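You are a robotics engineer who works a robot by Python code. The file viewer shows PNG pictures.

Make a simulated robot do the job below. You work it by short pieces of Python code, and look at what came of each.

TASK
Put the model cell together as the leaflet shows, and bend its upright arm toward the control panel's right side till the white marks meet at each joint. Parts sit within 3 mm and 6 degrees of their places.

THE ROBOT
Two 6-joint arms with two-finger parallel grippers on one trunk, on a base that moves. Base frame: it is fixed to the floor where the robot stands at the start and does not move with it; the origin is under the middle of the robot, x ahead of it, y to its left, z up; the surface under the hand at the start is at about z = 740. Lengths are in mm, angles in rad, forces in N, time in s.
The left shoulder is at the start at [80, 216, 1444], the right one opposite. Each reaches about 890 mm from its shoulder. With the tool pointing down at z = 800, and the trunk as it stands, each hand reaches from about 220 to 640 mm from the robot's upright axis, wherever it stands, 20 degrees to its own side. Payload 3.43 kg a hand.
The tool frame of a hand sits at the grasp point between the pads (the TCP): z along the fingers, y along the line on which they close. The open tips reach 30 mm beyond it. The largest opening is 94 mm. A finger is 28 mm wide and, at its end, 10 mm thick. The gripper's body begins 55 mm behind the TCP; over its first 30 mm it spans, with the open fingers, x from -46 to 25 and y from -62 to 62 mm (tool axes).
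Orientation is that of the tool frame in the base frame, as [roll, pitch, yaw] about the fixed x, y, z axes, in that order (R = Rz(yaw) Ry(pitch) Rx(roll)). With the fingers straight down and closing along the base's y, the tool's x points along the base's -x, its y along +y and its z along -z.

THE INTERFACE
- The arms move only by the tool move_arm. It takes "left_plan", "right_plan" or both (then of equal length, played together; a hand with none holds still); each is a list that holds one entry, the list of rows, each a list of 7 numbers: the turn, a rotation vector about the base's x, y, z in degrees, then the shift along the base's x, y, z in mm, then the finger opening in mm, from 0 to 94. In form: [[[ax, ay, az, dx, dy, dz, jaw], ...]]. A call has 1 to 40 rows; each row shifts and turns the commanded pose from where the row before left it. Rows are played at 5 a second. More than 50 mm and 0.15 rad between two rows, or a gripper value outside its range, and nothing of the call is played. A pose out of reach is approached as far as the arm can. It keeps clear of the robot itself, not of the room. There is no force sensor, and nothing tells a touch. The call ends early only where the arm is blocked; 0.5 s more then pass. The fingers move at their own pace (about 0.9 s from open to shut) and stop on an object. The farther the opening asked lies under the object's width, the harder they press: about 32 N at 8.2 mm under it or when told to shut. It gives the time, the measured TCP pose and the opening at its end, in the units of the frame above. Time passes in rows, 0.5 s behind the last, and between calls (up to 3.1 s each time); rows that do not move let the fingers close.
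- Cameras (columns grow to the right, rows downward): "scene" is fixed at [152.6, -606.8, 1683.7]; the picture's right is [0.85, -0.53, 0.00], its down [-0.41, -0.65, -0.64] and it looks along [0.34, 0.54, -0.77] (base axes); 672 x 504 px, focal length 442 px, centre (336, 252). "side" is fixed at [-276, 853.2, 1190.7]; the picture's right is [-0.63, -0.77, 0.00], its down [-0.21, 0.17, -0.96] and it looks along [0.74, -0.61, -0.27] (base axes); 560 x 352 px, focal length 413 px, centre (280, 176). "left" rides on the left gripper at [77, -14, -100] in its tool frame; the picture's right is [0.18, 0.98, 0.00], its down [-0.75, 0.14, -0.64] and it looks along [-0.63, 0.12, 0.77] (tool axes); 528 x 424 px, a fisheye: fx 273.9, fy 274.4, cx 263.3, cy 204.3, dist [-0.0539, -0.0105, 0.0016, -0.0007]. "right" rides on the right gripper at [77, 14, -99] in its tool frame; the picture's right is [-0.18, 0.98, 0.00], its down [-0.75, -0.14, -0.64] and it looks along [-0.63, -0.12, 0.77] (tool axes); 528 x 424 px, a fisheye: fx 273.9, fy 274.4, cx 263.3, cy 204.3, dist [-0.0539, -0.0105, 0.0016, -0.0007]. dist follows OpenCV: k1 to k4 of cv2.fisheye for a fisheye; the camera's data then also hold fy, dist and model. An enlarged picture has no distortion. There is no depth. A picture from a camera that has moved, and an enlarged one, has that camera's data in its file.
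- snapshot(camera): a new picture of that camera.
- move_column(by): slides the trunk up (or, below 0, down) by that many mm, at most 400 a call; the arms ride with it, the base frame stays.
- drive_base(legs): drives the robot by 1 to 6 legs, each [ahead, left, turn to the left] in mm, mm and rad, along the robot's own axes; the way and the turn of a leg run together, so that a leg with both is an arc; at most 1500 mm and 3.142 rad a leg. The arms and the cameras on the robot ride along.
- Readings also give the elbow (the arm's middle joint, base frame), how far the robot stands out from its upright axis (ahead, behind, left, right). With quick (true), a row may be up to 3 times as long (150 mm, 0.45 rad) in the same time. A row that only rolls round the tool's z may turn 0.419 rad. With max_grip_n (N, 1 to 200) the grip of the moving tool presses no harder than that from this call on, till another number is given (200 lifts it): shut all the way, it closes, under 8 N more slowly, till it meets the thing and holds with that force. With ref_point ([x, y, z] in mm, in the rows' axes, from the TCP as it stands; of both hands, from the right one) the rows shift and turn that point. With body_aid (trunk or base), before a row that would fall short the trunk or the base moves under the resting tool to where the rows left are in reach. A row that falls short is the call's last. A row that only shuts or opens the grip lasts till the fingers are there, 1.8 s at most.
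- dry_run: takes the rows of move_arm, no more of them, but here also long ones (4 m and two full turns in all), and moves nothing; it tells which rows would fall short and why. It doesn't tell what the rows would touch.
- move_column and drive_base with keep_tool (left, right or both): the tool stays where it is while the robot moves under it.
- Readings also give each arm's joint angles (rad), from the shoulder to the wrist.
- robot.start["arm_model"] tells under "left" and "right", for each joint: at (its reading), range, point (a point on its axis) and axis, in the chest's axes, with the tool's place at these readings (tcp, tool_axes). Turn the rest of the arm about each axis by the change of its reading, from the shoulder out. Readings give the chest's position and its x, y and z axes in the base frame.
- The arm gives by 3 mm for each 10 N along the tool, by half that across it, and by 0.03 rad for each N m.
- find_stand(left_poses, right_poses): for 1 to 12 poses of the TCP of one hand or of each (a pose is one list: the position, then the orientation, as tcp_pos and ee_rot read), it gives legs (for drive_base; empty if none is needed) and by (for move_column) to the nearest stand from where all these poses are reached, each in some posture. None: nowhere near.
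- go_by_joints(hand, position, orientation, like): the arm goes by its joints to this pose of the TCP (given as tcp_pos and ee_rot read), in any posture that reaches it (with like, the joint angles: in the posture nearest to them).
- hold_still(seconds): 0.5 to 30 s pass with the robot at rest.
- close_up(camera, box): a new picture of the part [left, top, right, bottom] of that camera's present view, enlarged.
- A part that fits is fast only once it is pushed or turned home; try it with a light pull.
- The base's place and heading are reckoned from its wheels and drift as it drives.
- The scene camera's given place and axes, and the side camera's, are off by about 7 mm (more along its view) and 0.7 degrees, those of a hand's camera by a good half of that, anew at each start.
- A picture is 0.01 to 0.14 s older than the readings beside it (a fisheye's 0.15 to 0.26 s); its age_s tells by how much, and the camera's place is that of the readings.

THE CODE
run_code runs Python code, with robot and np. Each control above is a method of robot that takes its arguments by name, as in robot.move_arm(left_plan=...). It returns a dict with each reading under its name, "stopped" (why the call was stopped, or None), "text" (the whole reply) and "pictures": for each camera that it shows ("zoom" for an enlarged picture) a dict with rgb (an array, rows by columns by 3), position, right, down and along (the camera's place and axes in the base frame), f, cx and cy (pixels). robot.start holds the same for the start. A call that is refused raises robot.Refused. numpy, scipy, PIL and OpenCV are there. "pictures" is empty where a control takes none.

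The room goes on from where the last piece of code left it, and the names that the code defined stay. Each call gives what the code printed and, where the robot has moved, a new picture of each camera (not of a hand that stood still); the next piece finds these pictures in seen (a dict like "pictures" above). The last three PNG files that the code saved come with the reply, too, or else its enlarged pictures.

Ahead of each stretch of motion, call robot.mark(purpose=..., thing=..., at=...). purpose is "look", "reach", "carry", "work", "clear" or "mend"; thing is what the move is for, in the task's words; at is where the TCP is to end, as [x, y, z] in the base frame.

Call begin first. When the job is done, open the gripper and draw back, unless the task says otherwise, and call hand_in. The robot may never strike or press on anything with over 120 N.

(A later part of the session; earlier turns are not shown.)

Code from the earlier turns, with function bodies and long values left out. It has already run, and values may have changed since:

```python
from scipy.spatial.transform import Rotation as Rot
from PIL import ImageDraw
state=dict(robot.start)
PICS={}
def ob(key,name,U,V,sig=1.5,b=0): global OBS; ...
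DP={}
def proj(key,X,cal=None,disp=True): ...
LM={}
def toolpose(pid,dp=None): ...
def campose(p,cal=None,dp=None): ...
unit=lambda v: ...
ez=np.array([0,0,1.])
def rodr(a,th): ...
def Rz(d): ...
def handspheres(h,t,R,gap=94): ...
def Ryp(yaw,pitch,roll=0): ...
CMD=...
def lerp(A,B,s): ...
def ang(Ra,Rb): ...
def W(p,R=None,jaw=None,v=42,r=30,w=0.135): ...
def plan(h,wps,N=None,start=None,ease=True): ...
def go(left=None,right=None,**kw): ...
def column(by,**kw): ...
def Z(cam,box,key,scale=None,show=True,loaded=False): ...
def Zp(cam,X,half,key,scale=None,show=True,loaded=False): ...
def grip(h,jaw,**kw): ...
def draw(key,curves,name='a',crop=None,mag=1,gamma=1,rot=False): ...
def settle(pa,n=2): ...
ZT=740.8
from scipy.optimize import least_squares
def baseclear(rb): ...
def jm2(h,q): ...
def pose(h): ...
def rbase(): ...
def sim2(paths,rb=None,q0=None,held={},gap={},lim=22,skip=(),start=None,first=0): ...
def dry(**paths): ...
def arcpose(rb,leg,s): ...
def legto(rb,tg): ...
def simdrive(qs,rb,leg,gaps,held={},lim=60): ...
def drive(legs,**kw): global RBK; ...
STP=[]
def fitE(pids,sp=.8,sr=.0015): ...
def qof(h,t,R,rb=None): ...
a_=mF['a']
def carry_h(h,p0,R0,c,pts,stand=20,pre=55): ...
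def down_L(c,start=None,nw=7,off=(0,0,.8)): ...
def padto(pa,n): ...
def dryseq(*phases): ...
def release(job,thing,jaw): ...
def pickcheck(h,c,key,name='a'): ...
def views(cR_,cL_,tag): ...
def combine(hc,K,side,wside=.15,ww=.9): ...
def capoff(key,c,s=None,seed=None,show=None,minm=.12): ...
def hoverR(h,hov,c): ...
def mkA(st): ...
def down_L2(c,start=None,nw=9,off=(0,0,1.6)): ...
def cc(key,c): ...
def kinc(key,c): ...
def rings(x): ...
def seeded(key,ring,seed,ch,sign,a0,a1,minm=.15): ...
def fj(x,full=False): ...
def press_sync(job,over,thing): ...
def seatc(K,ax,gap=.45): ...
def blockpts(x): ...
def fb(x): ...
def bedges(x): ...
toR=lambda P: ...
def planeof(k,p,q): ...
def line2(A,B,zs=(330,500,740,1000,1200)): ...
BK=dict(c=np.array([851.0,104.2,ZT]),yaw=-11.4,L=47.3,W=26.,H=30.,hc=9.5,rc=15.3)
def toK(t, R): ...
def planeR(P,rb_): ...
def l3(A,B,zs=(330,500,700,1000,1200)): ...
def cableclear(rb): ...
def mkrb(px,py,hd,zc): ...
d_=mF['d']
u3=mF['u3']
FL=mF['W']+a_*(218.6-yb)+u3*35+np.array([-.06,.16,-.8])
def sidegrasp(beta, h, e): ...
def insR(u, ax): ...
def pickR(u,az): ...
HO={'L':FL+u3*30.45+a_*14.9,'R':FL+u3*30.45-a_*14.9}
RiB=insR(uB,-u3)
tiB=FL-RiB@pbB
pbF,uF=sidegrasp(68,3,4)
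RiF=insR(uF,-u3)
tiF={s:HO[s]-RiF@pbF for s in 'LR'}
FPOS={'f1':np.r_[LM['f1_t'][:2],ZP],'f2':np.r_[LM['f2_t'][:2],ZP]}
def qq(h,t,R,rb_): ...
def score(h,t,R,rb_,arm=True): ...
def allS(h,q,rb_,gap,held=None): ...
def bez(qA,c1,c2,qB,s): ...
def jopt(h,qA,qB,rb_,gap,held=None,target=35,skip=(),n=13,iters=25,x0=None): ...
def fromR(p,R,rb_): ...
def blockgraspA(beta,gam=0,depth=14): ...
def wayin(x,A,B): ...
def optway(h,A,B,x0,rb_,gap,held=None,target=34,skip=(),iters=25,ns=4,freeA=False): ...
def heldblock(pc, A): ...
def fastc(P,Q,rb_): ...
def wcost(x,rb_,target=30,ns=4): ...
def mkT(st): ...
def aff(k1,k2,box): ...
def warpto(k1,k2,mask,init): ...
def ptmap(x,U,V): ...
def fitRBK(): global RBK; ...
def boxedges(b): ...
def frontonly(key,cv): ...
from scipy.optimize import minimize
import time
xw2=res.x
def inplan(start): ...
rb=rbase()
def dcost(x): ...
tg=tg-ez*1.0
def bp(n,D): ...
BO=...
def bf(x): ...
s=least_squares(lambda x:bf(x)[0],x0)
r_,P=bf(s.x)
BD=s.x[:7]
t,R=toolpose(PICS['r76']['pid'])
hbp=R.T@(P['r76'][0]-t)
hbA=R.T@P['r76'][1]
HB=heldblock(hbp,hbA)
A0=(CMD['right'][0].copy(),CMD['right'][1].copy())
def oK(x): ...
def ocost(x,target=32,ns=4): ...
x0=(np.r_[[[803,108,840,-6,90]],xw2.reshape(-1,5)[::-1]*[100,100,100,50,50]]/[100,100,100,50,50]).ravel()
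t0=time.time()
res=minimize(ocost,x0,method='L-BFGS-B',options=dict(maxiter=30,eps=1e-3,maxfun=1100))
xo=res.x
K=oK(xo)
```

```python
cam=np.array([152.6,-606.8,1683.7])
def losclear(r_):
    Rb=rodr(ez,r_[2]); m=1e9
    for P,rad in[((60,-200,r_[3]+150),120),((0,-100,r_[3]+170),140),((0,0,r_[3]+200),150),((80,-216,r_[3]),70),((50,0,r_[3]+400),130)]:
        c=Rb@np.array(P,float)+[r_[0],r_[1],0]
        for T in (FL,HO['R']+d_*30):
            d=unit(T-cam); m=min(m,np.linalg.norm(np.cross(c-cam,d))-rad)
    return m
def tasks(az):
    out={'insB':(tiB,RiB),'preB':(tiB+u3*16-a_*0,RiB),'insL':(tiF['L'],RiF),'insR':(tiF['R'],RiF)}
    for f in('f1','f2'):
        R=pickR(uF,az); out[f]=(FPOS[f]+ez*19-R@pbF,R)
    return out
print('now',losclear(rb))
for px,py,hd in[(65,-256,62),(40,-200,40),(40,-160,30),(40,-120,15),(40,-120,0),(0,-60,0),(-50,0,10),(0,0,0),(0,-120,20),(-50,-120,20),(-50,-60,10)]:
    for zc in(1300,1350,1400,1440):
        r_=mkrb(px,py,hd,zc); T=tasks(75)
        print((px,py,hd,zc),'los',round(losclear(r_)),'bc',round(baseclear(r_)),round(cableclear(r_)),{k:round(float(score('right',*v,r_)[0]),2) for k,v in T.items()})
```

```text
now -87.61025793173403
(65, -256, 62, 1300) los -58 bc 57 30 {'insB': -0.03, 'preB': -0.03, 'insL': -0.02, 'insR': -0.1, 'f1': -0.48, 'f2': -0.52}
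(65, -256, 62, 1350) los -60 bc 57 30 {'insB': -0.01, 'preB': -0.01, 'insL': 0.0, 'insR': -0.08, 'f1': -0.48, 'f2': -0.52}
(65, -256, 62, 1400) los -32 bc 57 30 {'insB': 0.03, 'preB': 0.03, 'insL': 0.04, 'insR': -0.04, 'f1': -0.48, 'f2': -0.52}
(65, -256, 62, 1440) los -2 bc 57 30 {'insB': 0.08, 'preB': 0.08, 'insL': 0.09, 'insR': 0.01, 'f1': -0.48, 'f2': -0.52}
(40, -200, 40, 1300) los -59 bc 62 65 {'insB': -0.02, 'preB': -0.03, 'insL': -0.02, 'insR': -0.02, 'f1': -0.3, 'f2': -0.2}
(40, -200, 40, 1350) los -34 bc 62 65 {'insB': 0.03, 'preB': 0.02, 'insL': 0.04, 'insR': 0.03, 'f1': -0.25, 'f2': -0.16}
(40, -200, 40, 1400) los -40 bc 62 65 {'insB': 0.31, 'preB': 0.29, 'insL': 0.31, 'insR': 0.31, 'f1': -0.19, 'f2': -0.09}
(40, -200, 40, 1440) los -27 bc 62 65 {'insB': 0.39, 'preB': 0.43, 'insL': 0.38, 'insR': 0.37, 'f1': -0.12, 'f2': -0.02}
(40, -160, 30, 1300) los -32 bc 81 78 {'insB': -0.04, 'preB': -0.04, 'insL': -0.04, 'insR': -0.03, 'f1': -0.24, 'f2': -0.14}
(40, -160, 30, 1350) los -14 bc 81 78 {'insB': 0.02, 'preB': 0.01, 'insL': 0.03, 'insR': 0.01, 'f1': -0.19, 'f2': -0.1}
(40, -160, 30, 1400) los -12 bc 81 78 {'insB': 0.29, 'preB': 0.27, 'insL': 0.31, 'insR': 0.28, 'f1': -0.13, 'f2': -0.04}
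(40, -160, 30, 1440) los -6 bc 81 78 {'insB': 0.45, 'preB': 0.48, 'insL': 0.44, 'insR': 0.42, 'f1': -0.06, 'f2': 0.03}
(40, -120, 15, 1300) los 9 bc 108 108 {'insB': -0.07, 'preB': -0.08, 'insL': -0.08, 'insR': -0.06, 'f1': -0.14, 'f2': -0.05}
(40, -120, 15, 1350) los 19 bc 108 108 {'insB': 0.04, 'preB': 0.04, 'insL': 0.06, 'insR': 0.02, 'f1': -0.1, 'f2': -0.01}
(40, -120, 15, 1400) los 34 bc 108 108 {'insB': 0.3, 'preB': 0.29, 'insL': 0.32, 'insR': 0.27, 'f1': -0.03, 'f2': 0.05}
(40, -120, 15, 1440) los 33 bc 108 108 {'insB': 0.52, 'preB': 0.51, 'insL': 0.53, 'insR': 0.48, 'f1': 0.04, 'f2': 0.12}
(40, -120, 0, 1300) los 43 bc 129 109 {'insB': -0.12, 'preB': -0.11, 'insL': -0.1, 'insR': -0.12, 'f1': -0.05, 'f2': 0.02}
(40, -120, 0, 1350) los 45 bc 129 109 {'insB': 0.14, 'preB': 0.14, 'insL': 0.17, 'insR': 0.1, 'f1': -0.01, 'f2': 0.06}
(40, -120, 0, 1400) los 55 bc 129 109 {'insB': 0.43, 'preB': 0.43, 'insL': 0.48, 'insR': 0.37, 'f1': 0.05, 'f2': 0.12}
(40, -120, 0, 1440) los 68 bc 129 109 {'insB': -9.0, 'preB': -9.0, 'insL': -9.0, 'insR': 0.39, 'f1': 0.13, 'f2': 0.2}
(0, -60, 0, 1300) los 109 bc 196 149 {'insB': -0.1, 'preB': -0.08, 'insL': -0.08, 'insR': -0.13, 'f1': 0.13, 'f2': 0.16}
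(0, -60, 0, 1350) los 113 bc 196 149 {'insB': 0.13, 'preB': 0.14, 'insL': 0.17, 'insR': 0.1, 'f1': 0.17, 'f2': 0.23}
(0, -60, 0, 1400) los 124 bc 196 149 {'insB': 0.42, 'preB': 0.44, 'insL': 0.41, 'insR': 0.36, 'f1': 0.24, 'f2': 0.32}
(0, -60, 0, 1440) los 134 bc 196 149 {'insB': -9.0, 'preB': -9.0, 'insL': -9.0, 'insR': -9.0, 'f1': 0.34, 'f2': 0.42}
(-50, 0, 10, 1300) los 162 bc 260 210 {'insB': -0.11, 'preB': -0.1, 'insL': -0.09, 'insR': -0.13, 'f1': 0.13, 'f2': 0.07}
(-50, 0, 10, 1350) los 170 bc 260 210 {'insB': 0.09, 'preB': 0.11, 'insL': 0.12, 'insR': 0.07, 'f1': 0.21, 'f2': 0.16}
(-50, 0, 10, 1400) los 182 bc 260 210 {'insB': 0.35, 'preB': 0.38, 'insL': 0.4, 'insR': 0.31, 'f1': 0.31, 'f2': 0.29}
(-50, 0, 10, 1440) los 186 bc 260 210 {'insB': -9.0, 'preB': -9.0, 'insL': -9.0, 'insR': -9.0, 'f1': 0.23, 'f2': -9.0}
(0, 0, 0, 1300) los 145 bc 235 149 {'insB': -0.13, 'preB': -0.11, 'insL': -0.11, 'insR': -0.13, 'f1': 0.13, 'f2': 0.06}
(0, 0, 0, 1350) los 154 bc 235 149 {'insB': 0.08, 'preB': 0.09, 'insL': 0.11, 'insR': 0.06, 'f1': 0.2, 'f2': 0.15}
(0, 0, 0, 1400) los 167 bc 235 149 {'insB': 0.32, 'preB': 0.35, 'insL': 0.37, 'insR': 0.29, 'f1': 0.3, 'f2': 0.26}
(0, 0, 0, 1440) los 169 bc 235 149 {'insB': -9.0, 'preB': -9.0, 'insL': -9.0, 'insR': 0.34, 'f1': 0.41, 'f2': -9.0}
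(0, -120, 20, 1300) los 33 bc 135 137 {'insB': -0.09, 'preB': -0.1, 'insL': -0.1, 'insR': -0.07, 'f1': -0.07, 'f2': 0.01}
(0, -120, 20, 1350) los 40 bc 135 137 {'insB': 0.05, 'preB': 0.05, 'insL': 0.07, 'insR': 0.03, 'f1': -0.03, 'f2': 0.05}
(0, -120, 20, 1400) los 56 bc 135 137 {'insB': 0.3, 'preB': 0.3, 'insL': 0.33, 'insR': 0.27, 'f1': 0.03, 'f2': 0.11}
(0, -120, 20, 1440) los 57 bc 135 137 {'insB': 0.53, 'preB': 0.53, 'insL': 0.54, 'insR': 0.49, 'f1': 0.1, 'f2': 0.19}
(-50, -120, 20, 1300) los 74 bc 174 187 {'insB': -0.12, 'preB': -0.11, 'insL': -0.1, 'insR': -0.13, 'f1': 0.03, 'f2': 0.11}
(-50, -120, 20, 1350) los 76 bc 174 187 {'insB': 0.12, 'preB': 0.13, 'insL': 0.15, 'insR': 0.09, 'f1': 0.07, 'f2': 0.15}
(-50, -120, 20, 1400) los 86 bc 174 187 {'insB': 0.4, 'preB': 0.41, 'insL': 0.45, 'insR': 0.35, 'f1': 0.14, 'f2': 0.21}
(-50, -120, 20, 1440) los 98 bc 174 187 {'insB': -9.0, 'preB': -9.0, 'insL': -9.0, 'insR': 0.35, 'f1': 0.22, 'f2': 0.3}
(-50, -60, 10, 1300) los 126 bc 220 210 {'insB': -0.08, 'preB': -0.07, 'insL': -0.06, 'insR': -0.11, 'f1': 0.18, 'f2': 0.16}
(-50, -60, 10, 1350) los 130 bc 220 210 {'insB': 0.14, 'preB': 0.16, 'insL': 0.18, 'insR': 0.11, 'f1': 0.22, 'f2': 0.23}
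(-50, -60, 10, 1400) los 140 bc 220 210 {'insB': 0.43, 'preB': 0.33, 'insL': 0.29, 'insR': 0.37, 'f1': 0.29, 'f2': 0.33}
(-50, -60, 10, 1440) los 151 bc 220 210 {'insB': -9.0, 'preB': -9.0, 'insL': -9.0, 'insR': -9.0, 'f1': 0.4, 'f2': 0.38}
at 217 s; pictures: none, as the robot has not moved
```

```python
K=oK(xo)
po=plan('right',[W(A0[0]+[1.5,4,14],lerp(K[0],K[1],.1)[1],v=10,r=6),W(*K[1],v=20,r=22),W(*K[2],v=24,r=20,w=.115),W(*K[3],v=28,r=20,w=.125),W(*K[4],v=32,r=25),W(K[5][0]+[-22,-28,0],K[5][1],v=34)])
q=sim2({'right':po},held={'right':HB},gap={'right':47.5},skip=('block',),lim=40)
for P,Q,j in po: print(P,np.round(fastc(P,Q,rb)[0][:3]))
S3=mkrb(0,-60,0,1400); r1=(rb[0],rb[1],rb[2],1400); leg=legto(r1,S3); print(leg)
simdrive({'right':q['right'],'left':np.array(state['left_joint angles'])},r1,leg,{'right':47.5,'left':50},held={'right':HB},lim=130)
print([round(cableclear(arcpose(r1,leg,s))) for s in np.linspace(0,1,11)],[round(baseclear(arcpose(r1,leg,s))) for s in np.linspace(0,1,11)])
```

```text
right: rows 27 ikerr 0.0 jm 0.04 dq 0.16 |j6| 1.59 q [ 0.78 -0.08  2.52  0.49 -1.85 -0.48] | table:4(held) leaflet:15(body) panel:21(fore) lfoot:27(finger) wall:29(body)
   arms apart (303, 0)
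[800.05  89.91 794.97] [21. 15. 61.]
[801.26  93.85 805.42] [23. 15. 58.]
[803.46 102.21 822.62] [23. 19. 51.]
[805.7  110.73 840.12] [25. 24. 44.]
[807.94 119.24 857.63] [26. 29. 37.]
[810.46 126.74 875.54] [29. 31. 31.]
[813.95 130.23 894.28] [31. 32. 29.]
[817.23 130.14 908.99] [30. 32. 30.]
[820.45 129.84 923.23] [30. 32. 33.]
[823.68 129.53 937.47] [31. 30. 35.]
[826.9  129.22 951.71] [33. 31. 33.]
[829.6  128.76 965.78] [35. 36. 33.]
[827.75 126.91 978.46] [34. 40. 39.]
[820.04 123.33 989.01] [35. 39. 53.]
[810.7  119.29 998.59] [39. 36. 62.]
[ 801.36  115.26 1008.17] [42. 34. 69.]
[ 792.02  111.22 1017.75] [41. 35. 76.]
[ 779.73  103.64 1025.9 ] [45. 35. 88.]
[ 758.7    82.63 1024.19] [ 44.  31. 110.]
[ 737.57   59.96 1019.42] [ 31.  32. 134.]
[ 716.44   37.29 1014.66] [ 35.  45. 157.]
[ 695.58   14.51 1009.34] [ 34.  63. 181.]
[676.06  -9.84 999.73] [ 39.  78. 203.]
[657.77 -34.82 987.41] [ 58.  90. 225.]
[639.51 -59.76 975.09] [ 82. 102. 246.]
[625.82 -78.47 965.85] [101. 111. 262.]
[620.51 -85.73 962.26] [108. 115. 268.]
[20.50559840011019, 216.4531503838896, -1.0847292007810694]
right end [ 393.82 -447.24 1101.96] panel:111(held)
left end [ 457.94  259.77 1070.25] el:68(finger) fore:82(finger) upper:86(finger) wr:115(finger) stub:121(finger)
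base clear 57
[30, 46, 62, 78, 95, 112, 128, 144, 159, 168, 149] [57, 58, 63, 73, 85, 100, 117, 136, 155, 176, 196]
at 217 s; pictures: none, as the robot has not moved
```

```python
def outplan(first=True):
    return plan('right',([W(A0[0]+[1.5,4,14],lerp(K[0],K[1],.1)[1],v=10,r=6)] if first else [])+[W(*K[1],v=20,r=22),W(*K[2],v=24,r=20,w=.115),W(*K[3],v=28,r=20,w=.125),W(*K[4],v=32,r=25),W(K[5][0]+[-4,-5,0],K[5][1],v=34)])
robot.mark(purpose='carry',thing='gripper block',at=(K[5][0]+[-4,-5,0]).tolist())
p1=plan('right',[W(A0[0]+[2,6,19],lerp(K[0],K[1],.17)[1],v=9)])
go(right=settle(p1,1))
t,R=pose('right'); Zp('right',t+R@[0,0,25],70,'r77',show=False); draw('r77',[],'ov',gamma=.55)
```

```text
right t= 217.6 tcp [799.45  93.5  808.4 ] err [-1.71 -0.04  2.72] tool-frame [ 1.58 -0.46 -2.77] rot [ 0.2   0.77 -0.43] gap 47.3 fk [-1.78  1.84  3.49] zc 1260.2
at 218 s; pictures: scene, right, side, ov.png
```

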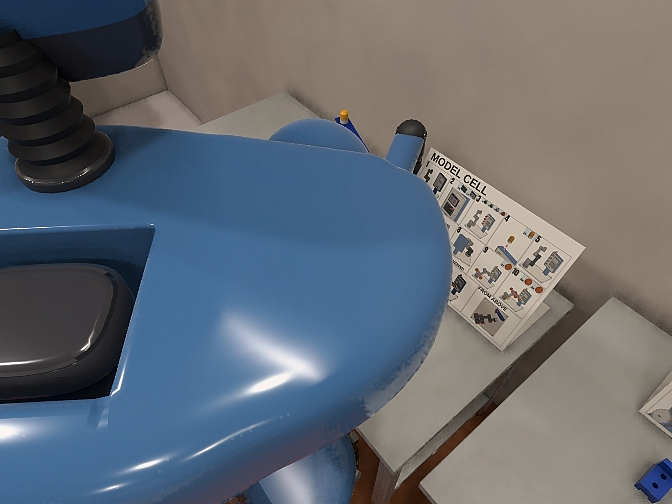

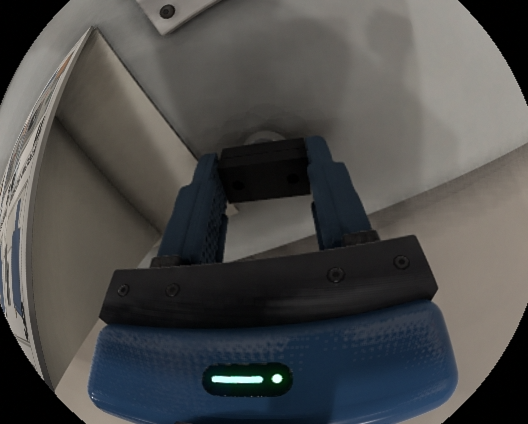

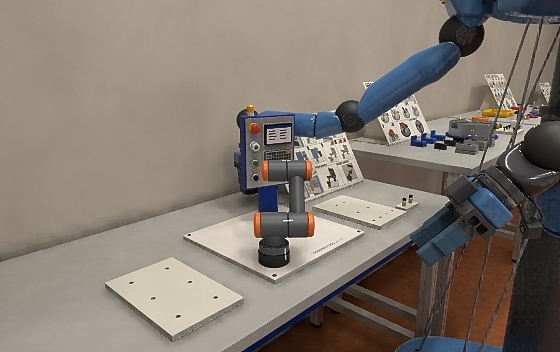

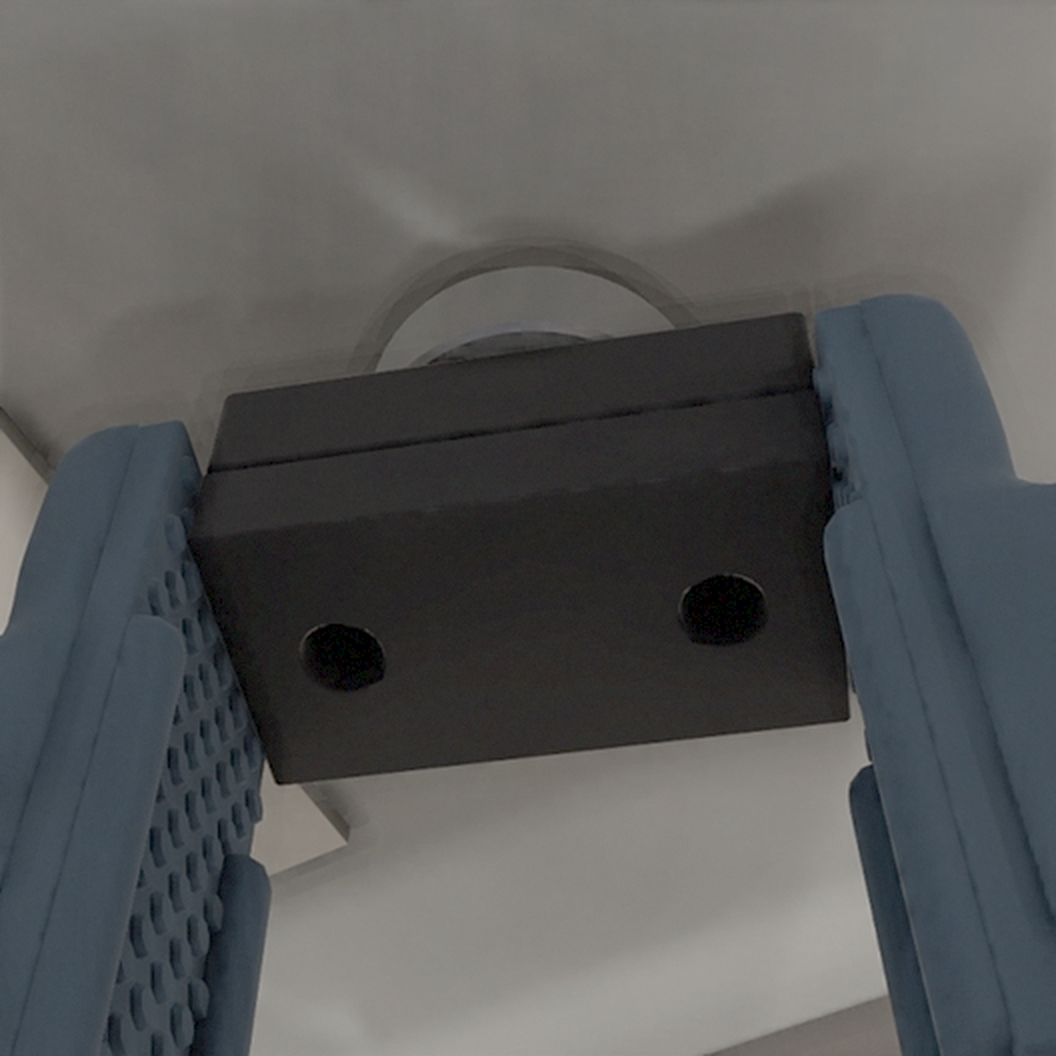

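```python
po=outplan(False)
q=sim2({'right':po},held={'right':HB},gap={'right':47.5},skip=('block',),lim=40)
if dry(right=po):
    go(right=po); print(state['right_joint angles'])
```

```text
right: rows 25 ikerr 0.0 jm 0.11 dq 0.16 |j6| 1.64 q [ 0.72 -0.01  2.45  0.45 -1.83 -0.44] | leaflet:17(body) panel:23(fore) table:24(held) wall:30(body)
   arms apart (303, 0)
every row is in reach
right t= 223.1 tcp [637.01 -62.22 964.6 ] err [-1.5   0.51  2.34] tool-frame [-1.33  1.56 -1.94] rot [-0.49  0.4  -0.31] gap 47.3 fk [-1.52  0.34  1.95] zc 1260.3
[0.71, -0.002, 0.0, 2.457, 0.445, -1.847, -0.429]
at 223 s; pictures: scene, right, side
```

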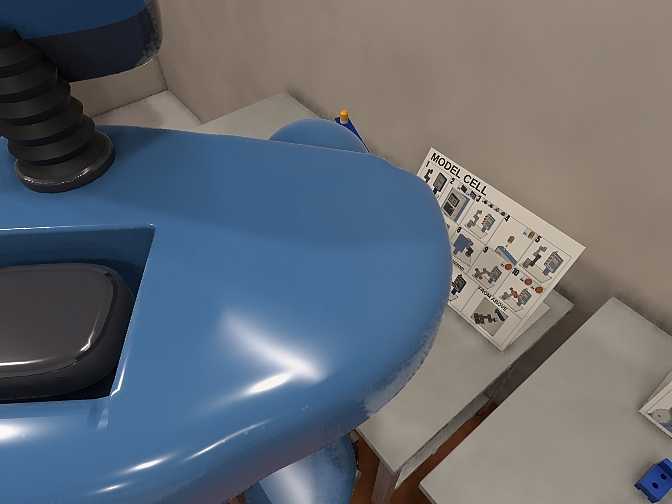

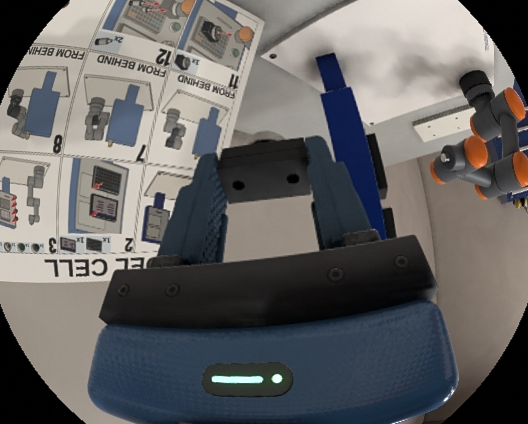

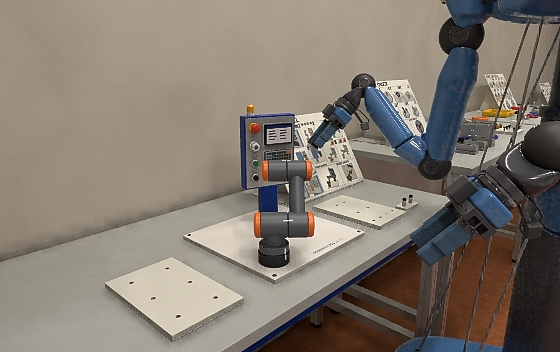

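```python
Z('right',[190,0,270,80],'r78a',show=False); Z('right',[115,0,195,80],'r78b',show=False); Z('right',[430,120,510,200],'r78c',show=False)
draw('r78a',[],None).rotate(180).save('l11.png'); draw('r78b',[],None).rotate(180).save('l12.png'); draw('r78c',[],None).rotate(180).save('fl.png')
```

```text
at 223 s; pictures: l11.png, l12.png, fl.png
```

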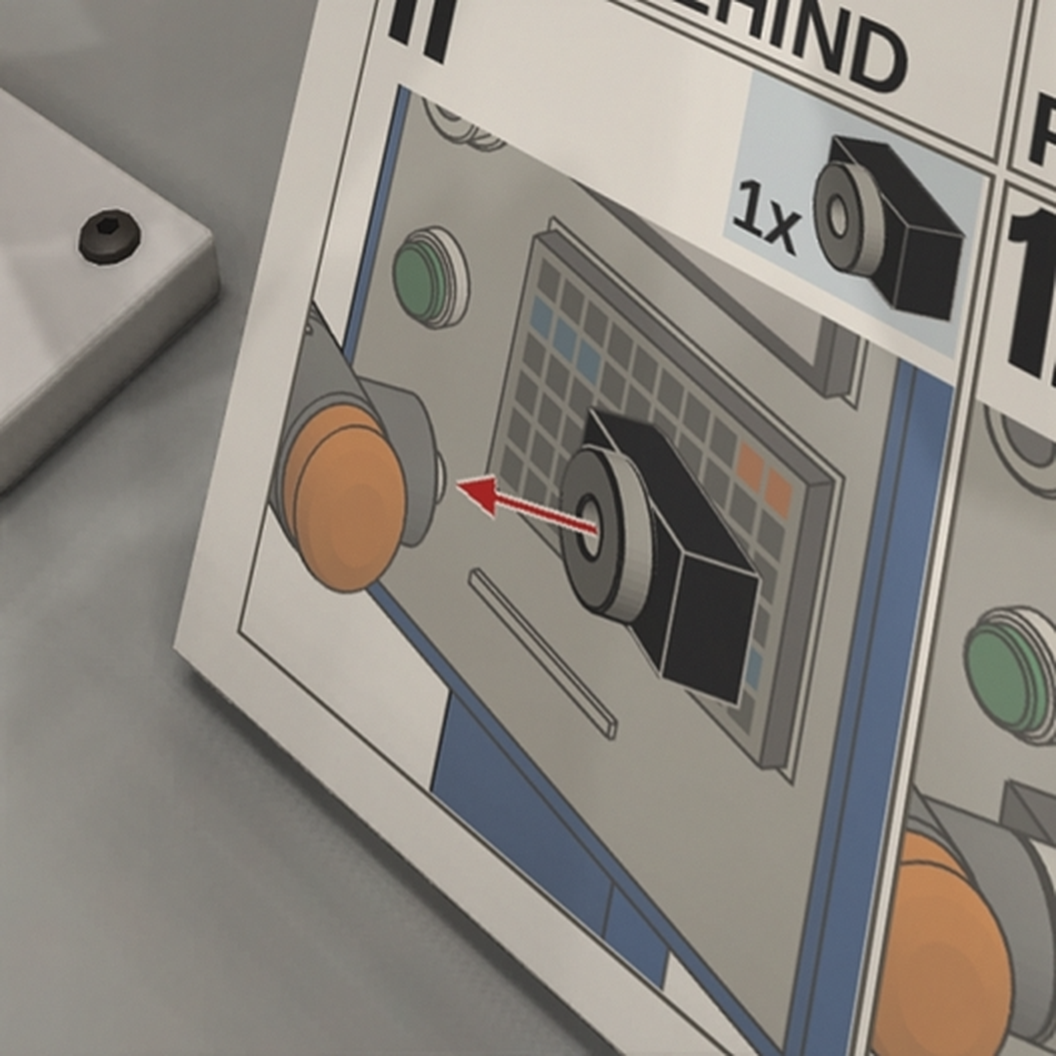

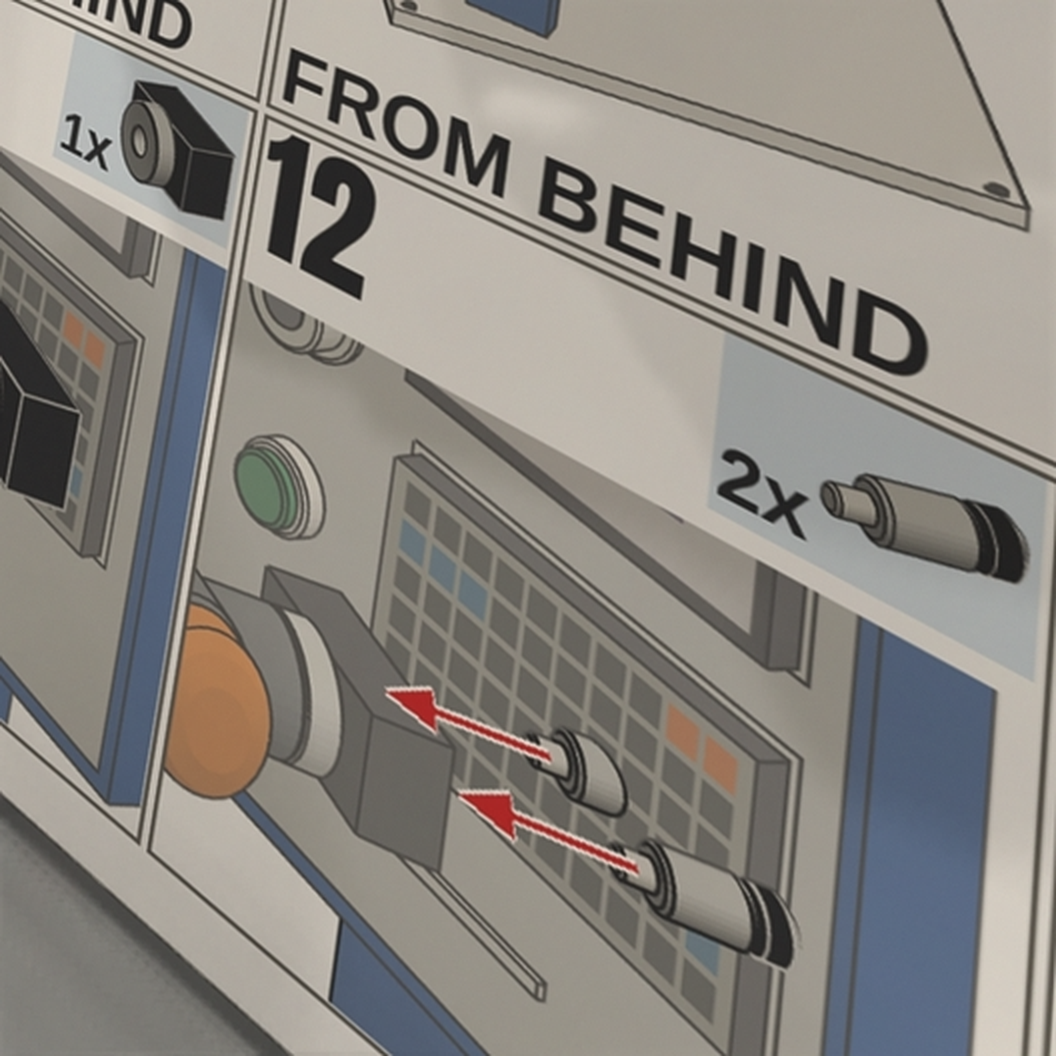

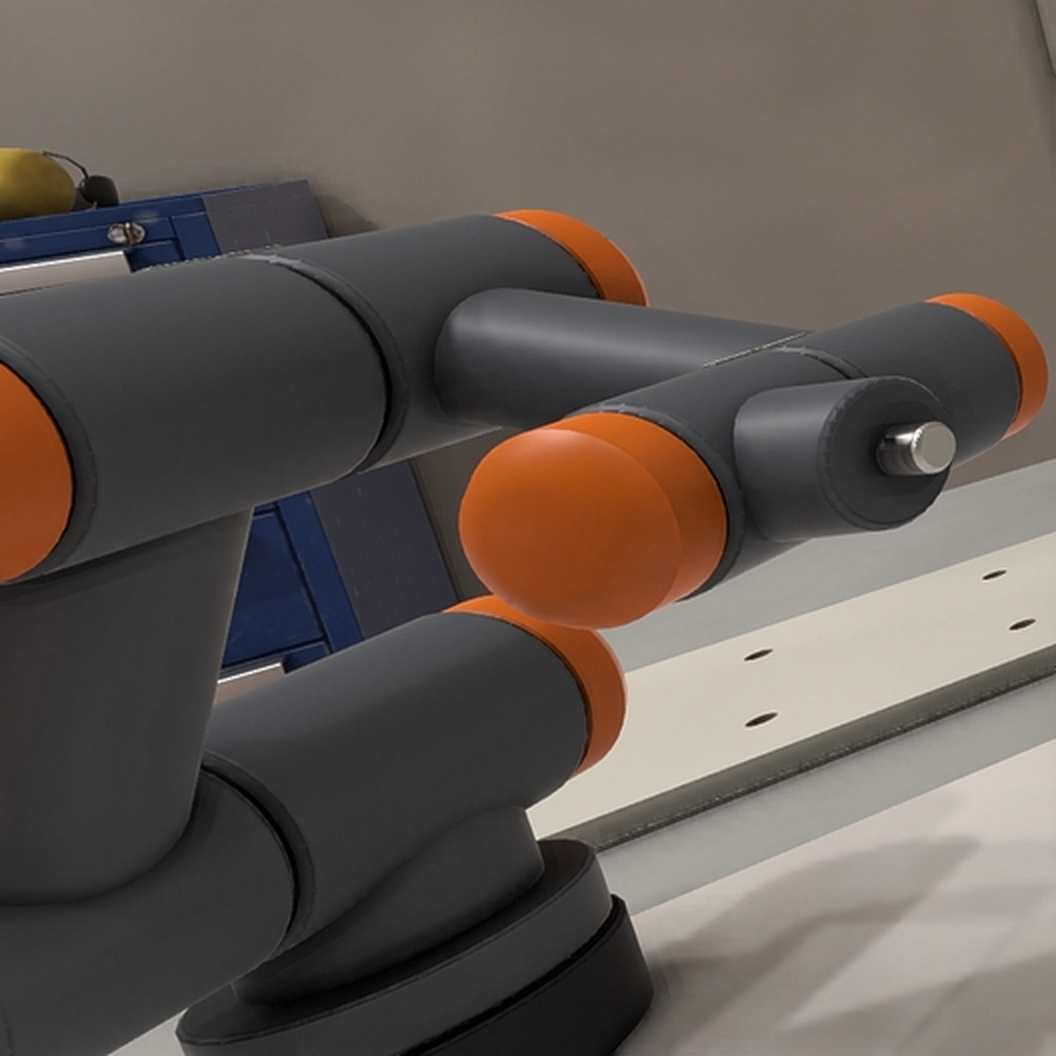

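```python
rb=rbase(); r1=(rb[0],rb[1],rb[2],rb[3]+140); leg=legto(r1,S3); print(leg)
simdrive({h:np.array(state[h+'_joint angles']) for h in CMD},r1,leg,{'right':47.5,'left':50},held={'right':HB},lim=130)
robot.mark(purpose='carry',thing='gripper block',at=[510,-90,801])
state.pop('cut short',None)
column(140); r=drive([leg]); print(r.get('cut short'),r['stopped'])
STP.clear(); fitRBK(); print(rbase())
```

```text
[20.50559840011019, 216.4531503838896, -1.0847292007810694]
left end [ 457.94  259.77 1070.55] el:69(finger) fore:82(finger) upper:86(finger) wr:115(finger) stub:122(finger)
right end [ 422.15 -450.91 1104.21] panel:89(held) scm:124(held)
base clear 57
left t= 225.3 tcp [  25.43  301.97 1068.5 ] err [ 0.85  0.62 -0.8 ] tool-frame [-0.17 -0.11  1.3 ] rot [-0.07  0.04 -0.07] gap 49.7 fk [ 0.71 -0.65  0.45] zc 1397.7
right t= 225.3 tcp [ 637.53  -61.54 1103.3 ] err [-0.97  1.19  1.04] tool-frame [-1.12  1.43 -0.4 ] rot [-0.69  0.51 -0.37] gap 47.3 fk [-0.94  0.5   1.02] zc 1397.7
reckoned [-9.2, -55.3, 0.013] chest [-6.8, -56.3, 1397.7] heading by chest 0.010700661664877998 0.6131027513949422
left t= 228.7 tcp [ 462.58  251.73 1070.  ] err [ 2.63 -0.69  0.7 ] tool-frame [-2.4   0.32  1.41] rot [0.01 0.08 0.13] gap 49.7 fk [-0.23 -0.91  0.1 ] zc 1397.7
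right t= 228.7 tcp [ 411.26 -458.05 1102.4 ] err [2.79 1.45 0.14] tool-frame [-2.15  1.57  1.69] rot [ 0.18  0.56 -0.24] gap 47.3 fk [-0.03  1.05  1.14] zc 1397.7
None None
RBK [ -6.97 -55.42   0.01] {'left': array([ 0.6, -0.8,  0.7]), 'right': array([0.3, 1.4, 0.1])}
(np.float64(4.943268893321768), np.float64(-57.36626738192845), np.float64(-0.022228674943921965), 1397.7)
at 229 s; pictures: scene, right, left, side
```

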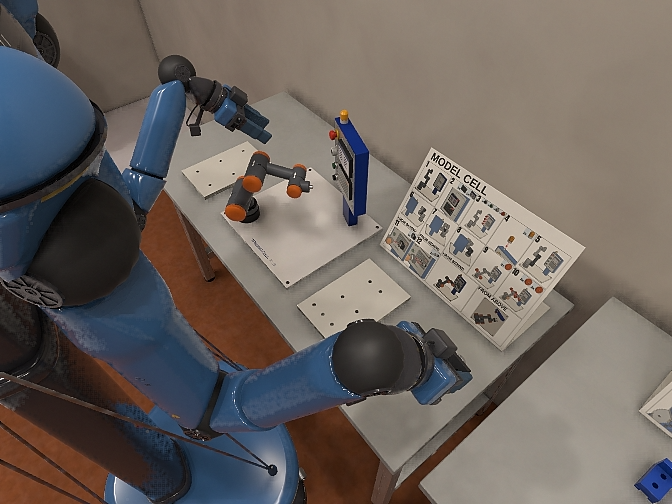

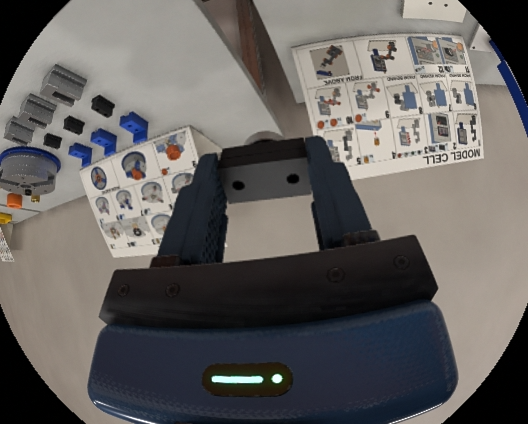

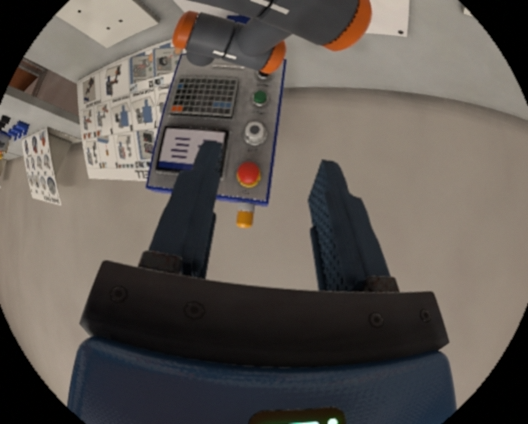

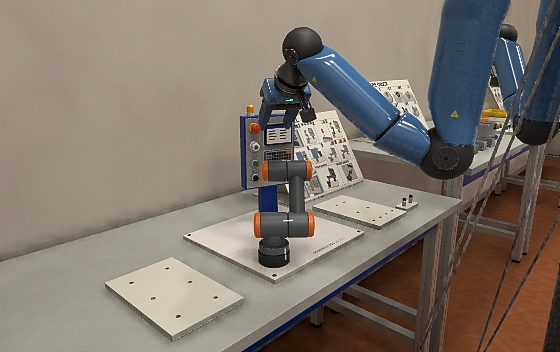

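```python
print({k:np.round(v,1).tolist() for k,v in LM.items()})
Z('left',[150,0,310,160],'l79',show=False); Z('left',[350,0,450,70],'l79b',show=False); Z('right',[380,0,500,120],'r79',show=False)
def lmshow(key,name):
    im=draw(key,[],None); d=ImageDraw.Draw(im); pos,A=campose(PICS[key],None,DP)
    for n,P in LM.items():
        if (P-pos)@A[:,2]>30:
            u,v=proj(key,P)[0]
            if 0<u<im.width and 0<v<im.height: d.line([u-6,v,u+6,v],fill=(0,255,255)); d.line([u,v-6,u,v+6],fill=(0,255,255)); d.text((u+6,v+4),n,fill=(0,255,0)); print(key,n,round(u),round(v))
    im.save(name+'.png')
lmshow('l79','a'); lmshow('l79b','b'); lmshow('r79','c')
```

```text
{'CT_FL': [539.7, 648.5, 752.7], 'CT_FR': [560.6, 490.7, 752.8], 'CT_NL': [293.0, 616.1, 752.9], 'CT_NR': [313.3, 458.3, 752.7], 'HOLD': [636.8, 196.8, 878.2], 'JOG': [636.7, 196.8, 966.0], 'KL': [627.0, 153.0, 921.1], 'K_FL': [508.9, -59.2, 762.0], 'K_FR': [519.9, -141.2, 762.2], 'K_NL': [454.7, -66.2, 762.2], 'K_NR': [465.4, -148.1, 762.3], 'SL': [625.3, 145.2, 996.0], 'SR': [616.6, 106.1, 996.0], 'START': [636.8, 196.8, 919.2], 'STOP': [636.8, 196.8, 1016.9], 'S_FL': [593.8, -47.9, 762.4], 'S_FR': [604.4, -130.1, 762.5], 'S_NL': [537.2, -55.4, 762.5], 'S_NR': [548.5, -137.5, 762.6], 'T1_FL': [610.1, -7.4, 752.7], 'T1_FR': [630.4, -165.3, 752.8], 'T1_NL': [373.3, -38.7, 752.6], 'T1_NR': [393.6, -196.1, 752.6], 'pin': [653.9, 193.9, 1056.5], 'scr_FL': [651.3, 399.2, 752.9], 'scr_FR': [693.0, 75.9, 752.9], 'scr_NL': [343.1, 359.3, 752.9], 'scr_NR': [385.3, 36.3, 752.9], 'KR': [614.9, 98.4, 921.1], 'black_t': [424.9, -166.3, 767.5], 'green_t': [420.2, -130.7, 767.4], 'jog_t': [415.6, -95.0, 770.0], 'red_t': [410.8, -59.6, 773.2], 'FP_BL': [642.1, 219.2, 847.5], 'FP_BR': [610.2, 74.4, 847.1], 'Kh_FL': [598.7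, 173.5, 951.4], 'Kh_FR': [580.0, 92.9, 950.5], 'Kh_NL': [598.6, 173.7, 896.0], 'Kh_NR': [580.0, 93.5, 895.4], 'Km_FL': [621.0, 168.1, 948.5], 'Km_FR': [602.2, 88.1, 949.0], 'Km_NR': [602.2, 87.2, 894.1], 'Sh_FL': [601.2, 172.8, 1022.4], 'Sh_FR': [583.4, 92.0, 1022.2], 'Sh_NL': [601.4, 172.8, 965.6], 'Sh_NR': [583.9, 91.8, 966.2], 'FT_FL': [445.4, -209.7, 752.4], 'FT_FR': [455.1, -288.8, 752.9], 'FT_NL': [406.0, -215.1, 752.9], 'FT_NR': [416.4, -294.3, 752.5], 'f1_t': [427.8, -230.2, 780.1], 'f2_t': [433.6, -273.8, 779.7], 'lamp_t': [402.0, -356.9, 770.1], 'th_KL': [483.5, -76.2, 752.9], 'th_KR': [490.7, -131.4, 752.8], 'jog_m': [620.0, 200.5, 966.1], 'FP_TL': [642.1, 218.7, 1043.9], 'kshL': [415.8, 341.3, 839.9], 'kshR': [352.2, 258.2, 839.9], 'kelL': [454.8, 289.2, 948.0], 'kelR': [401.9, 220.1, 948.0], 'kwrL': [534.0, 225.8, 920.7], 'kwrR': [490.1, 168.5, 920.7], 'hshR': [516.3, 522.6, 752.7]}
l79 HOLD 802 639
l79 JOG 762 939
l79 KL 623 766
l79 SL 556 1022
l79 SR 412 1005
l79 START 783 777
l79 S_FL 50 226
l79 T1_FL 203 234
l79 scr_FR 552 428
l79 KR 426 744
l79 FP_BL 896 547
l79 FP_BR 384 494
l79 Kh_FL 644 820
l79 Kh_FR 318 778
l79 Kh_NL 675 612
l79 Kh_NR 356 573
l79 Km_FL 654 850
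l79 Km_FR 352 816
l79 Km_NR 382 626
l79 Sh_NL 637 880
l79 Sh_NR 313 845
l79 jog_m 761 915
l79 kwrL 821 494
l79 kwrR 422 308
l79b scr_FL 464 620
l79b kelL 104 530
r79 K_FL 776 240
r79 K_FR 492 373
r79 K_NR 630 111
r79 S_FL 564 536
r79 S_FR 367 613
r79 S_NL 690 360
r79 S_NR 442 471
r79 T1_FL 615 537
r79 T1_FR 264 671
r79 scr_FR 619 665
r79 KR 1010 751
r79 FP_BR 889 629
r79 Km_NR 1000 681
r79 FT_FL 458 51
r79 FT_FR 172 219
r79 f1_t 462 13
r79 f2_t 278 125
r79 lamp_t 6 7
r79 th_KL 811 105
r79 th_KR 593 215
at 229 s; pictures: a.png, b.png, c.png
```

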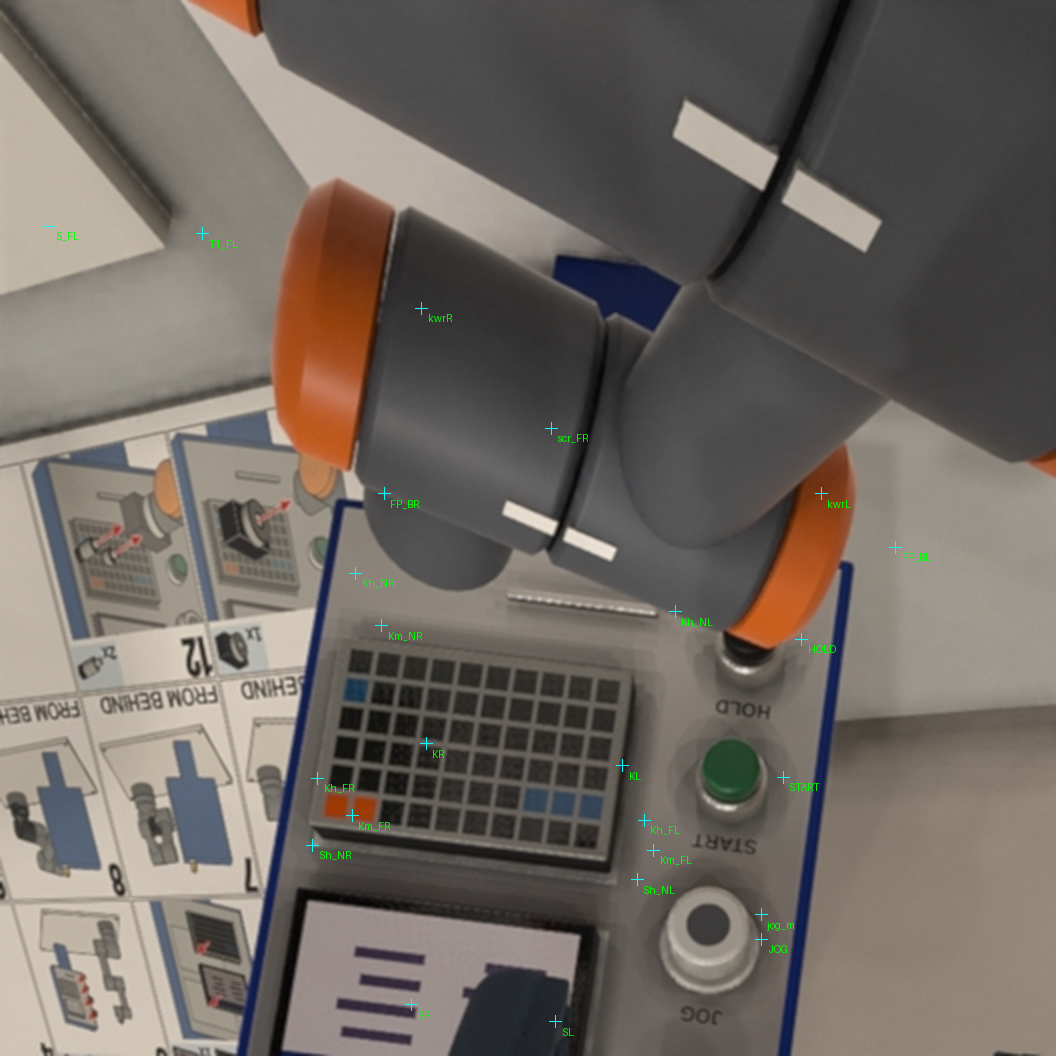

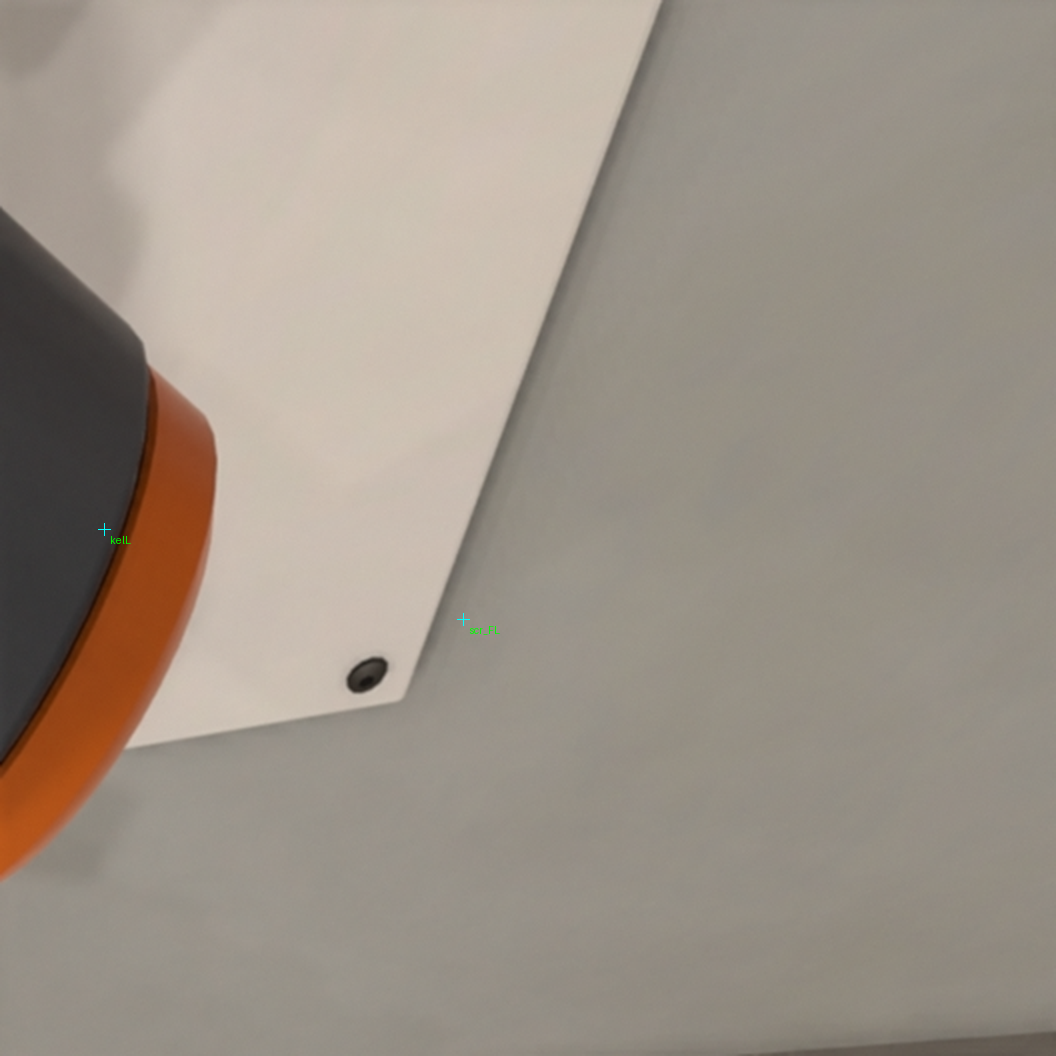

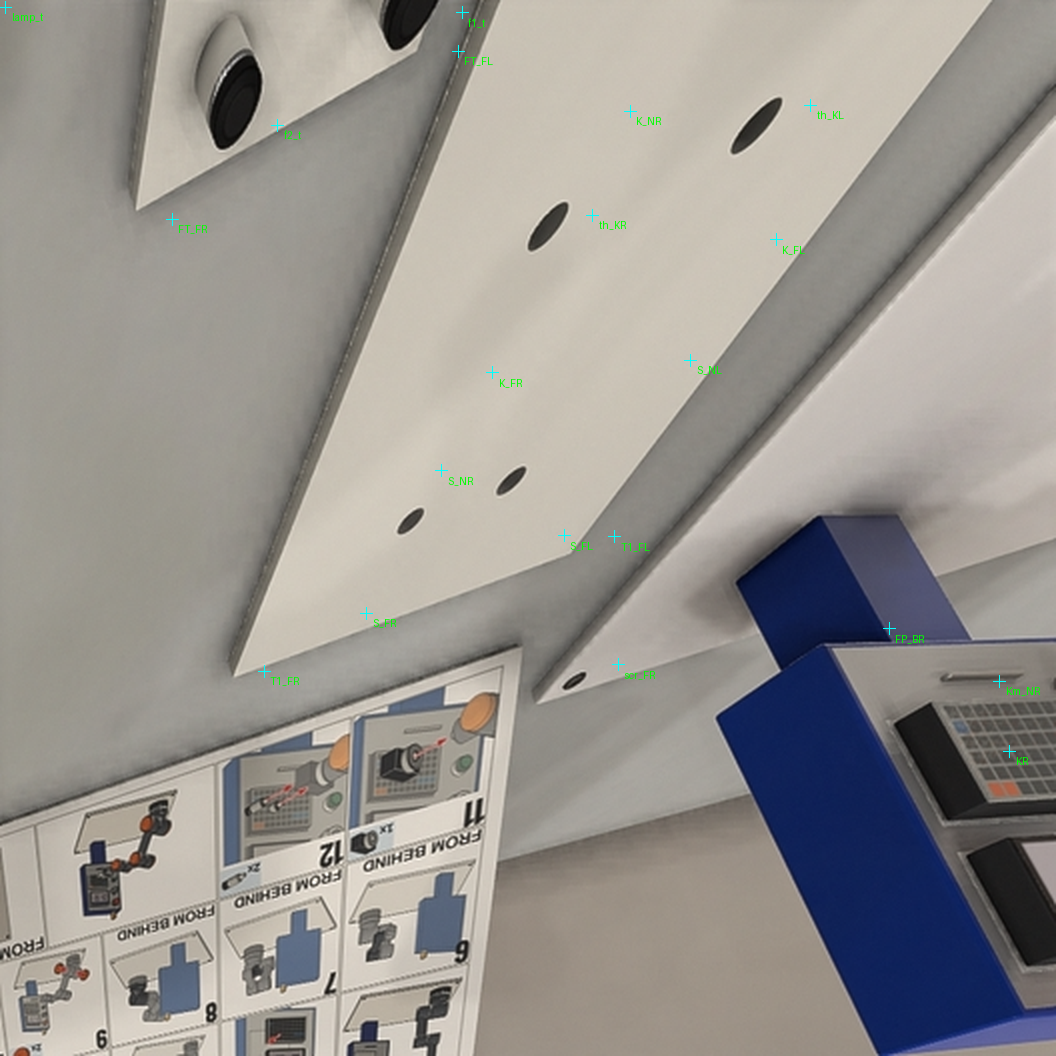

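```python
ob('l79','T1_FL',164,246); ob('l79','FP_BL',843,569,2.5); ob('l79','FP_BR',345,509,2.5); ob('l79','jog_m',708,924); ob('l79b','scr_FL',367,675)
ob('r79','th_KL',756,126); ob('r79','th_KR',548,226); ob('r79','T1_FL',573,551); ob('r79','T1_FR',234,677); ob('r79','scr_FR',574,681); ob('r79','FT_FR',137,209); ob('r79','f2_t',237,107,2.5)
pids=[PICS['l79']['pid'],PICS['r79']['pid']]
fitE(pids); fitE(pids); rb=rbase(); print(rb,np.degrees(rb[2])); print({h:CMD[h][0] for h in CMD})
```

```text
E [14.23 -4.37] -0.43915471994422817 sd [0.92 0.85] 0.07386184063170254
left33 [-0.05 -0.43  0.08] [-0.01 -0.    0.02]
right40 [0.03 0.48 0.28] [ 0.05  0.01 -0.01]
[('l79', 'T1_FL', [0.9, 0.2]), ('l79', 'FP_BL', [-2.3, 0.8]), ('l79', 'FP_BR', [-1.5, -1.0]), ('l79', 'jog_m', [-0.1, 0.3]), ('l79b', 'scr_FL', [0.1, -0.4]), ('r79', 'th_KL', [0.3, -0.0]), ('r79', 'th_KR', [0.7, 0.2]), ('r79', 'T1_FL', [-2.0, 1.2]), ('r79', 'T1_FR', [-0.7, -0.8]), ('r79', 'scr_FR', [0.9, -0.5]), ('r79', 'FT_FR', [-0.3, -1.0]), ('r79', 'f2_t', [2.2, 5.2])]
E [14.18 -4.34] -0.4357027971675592 sd [0.92 0.85] 0.0738100418298896
left33 [-0.03 -0.46  0.08] [-0.01 -0.    0.01]
right40 [0.03 0.46 0.27] [ 0.05  0.01 -0.02]
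[('l79', 'T1_FL', [0.9, 0.2]), ('l79', 'FP_BL', [-2.3, 0.8]), ('l79', 'FP_BR', [-1.4, -1.0]), ('l79', 'jog_m', [-0.1, 0.3]), ('l79b', 'scr_FL', [0.1, -0.4]), ('r79', 'th_KL', [0.3, -0.0]), ('r79', 'th_KR', [0.7, 0.2]), ('r79', 'T1_FL', [-2.0, 1.2]), ('r79', 'T1_FR', [-0.7, -0.8]), ('r79', 'scr_FR', [0.9, -0.5]), ('r79', 'FT_FR', [-0.3, -1.0]), ('r79', 'f2_t', [2.2, 5.2])]
(np.float64(3.7568647419739722), np.float64(-56.42992890595041), np.float64(0.003839100123691908), 1397.7) 0.21996423421569863
{'left': array([ 452.53,  265.3 , 1069.3 ]), 'right': array([ 420.14, -447.74, 1102.26])}
at 229 s; pictures: none, as the robot has not moved
```

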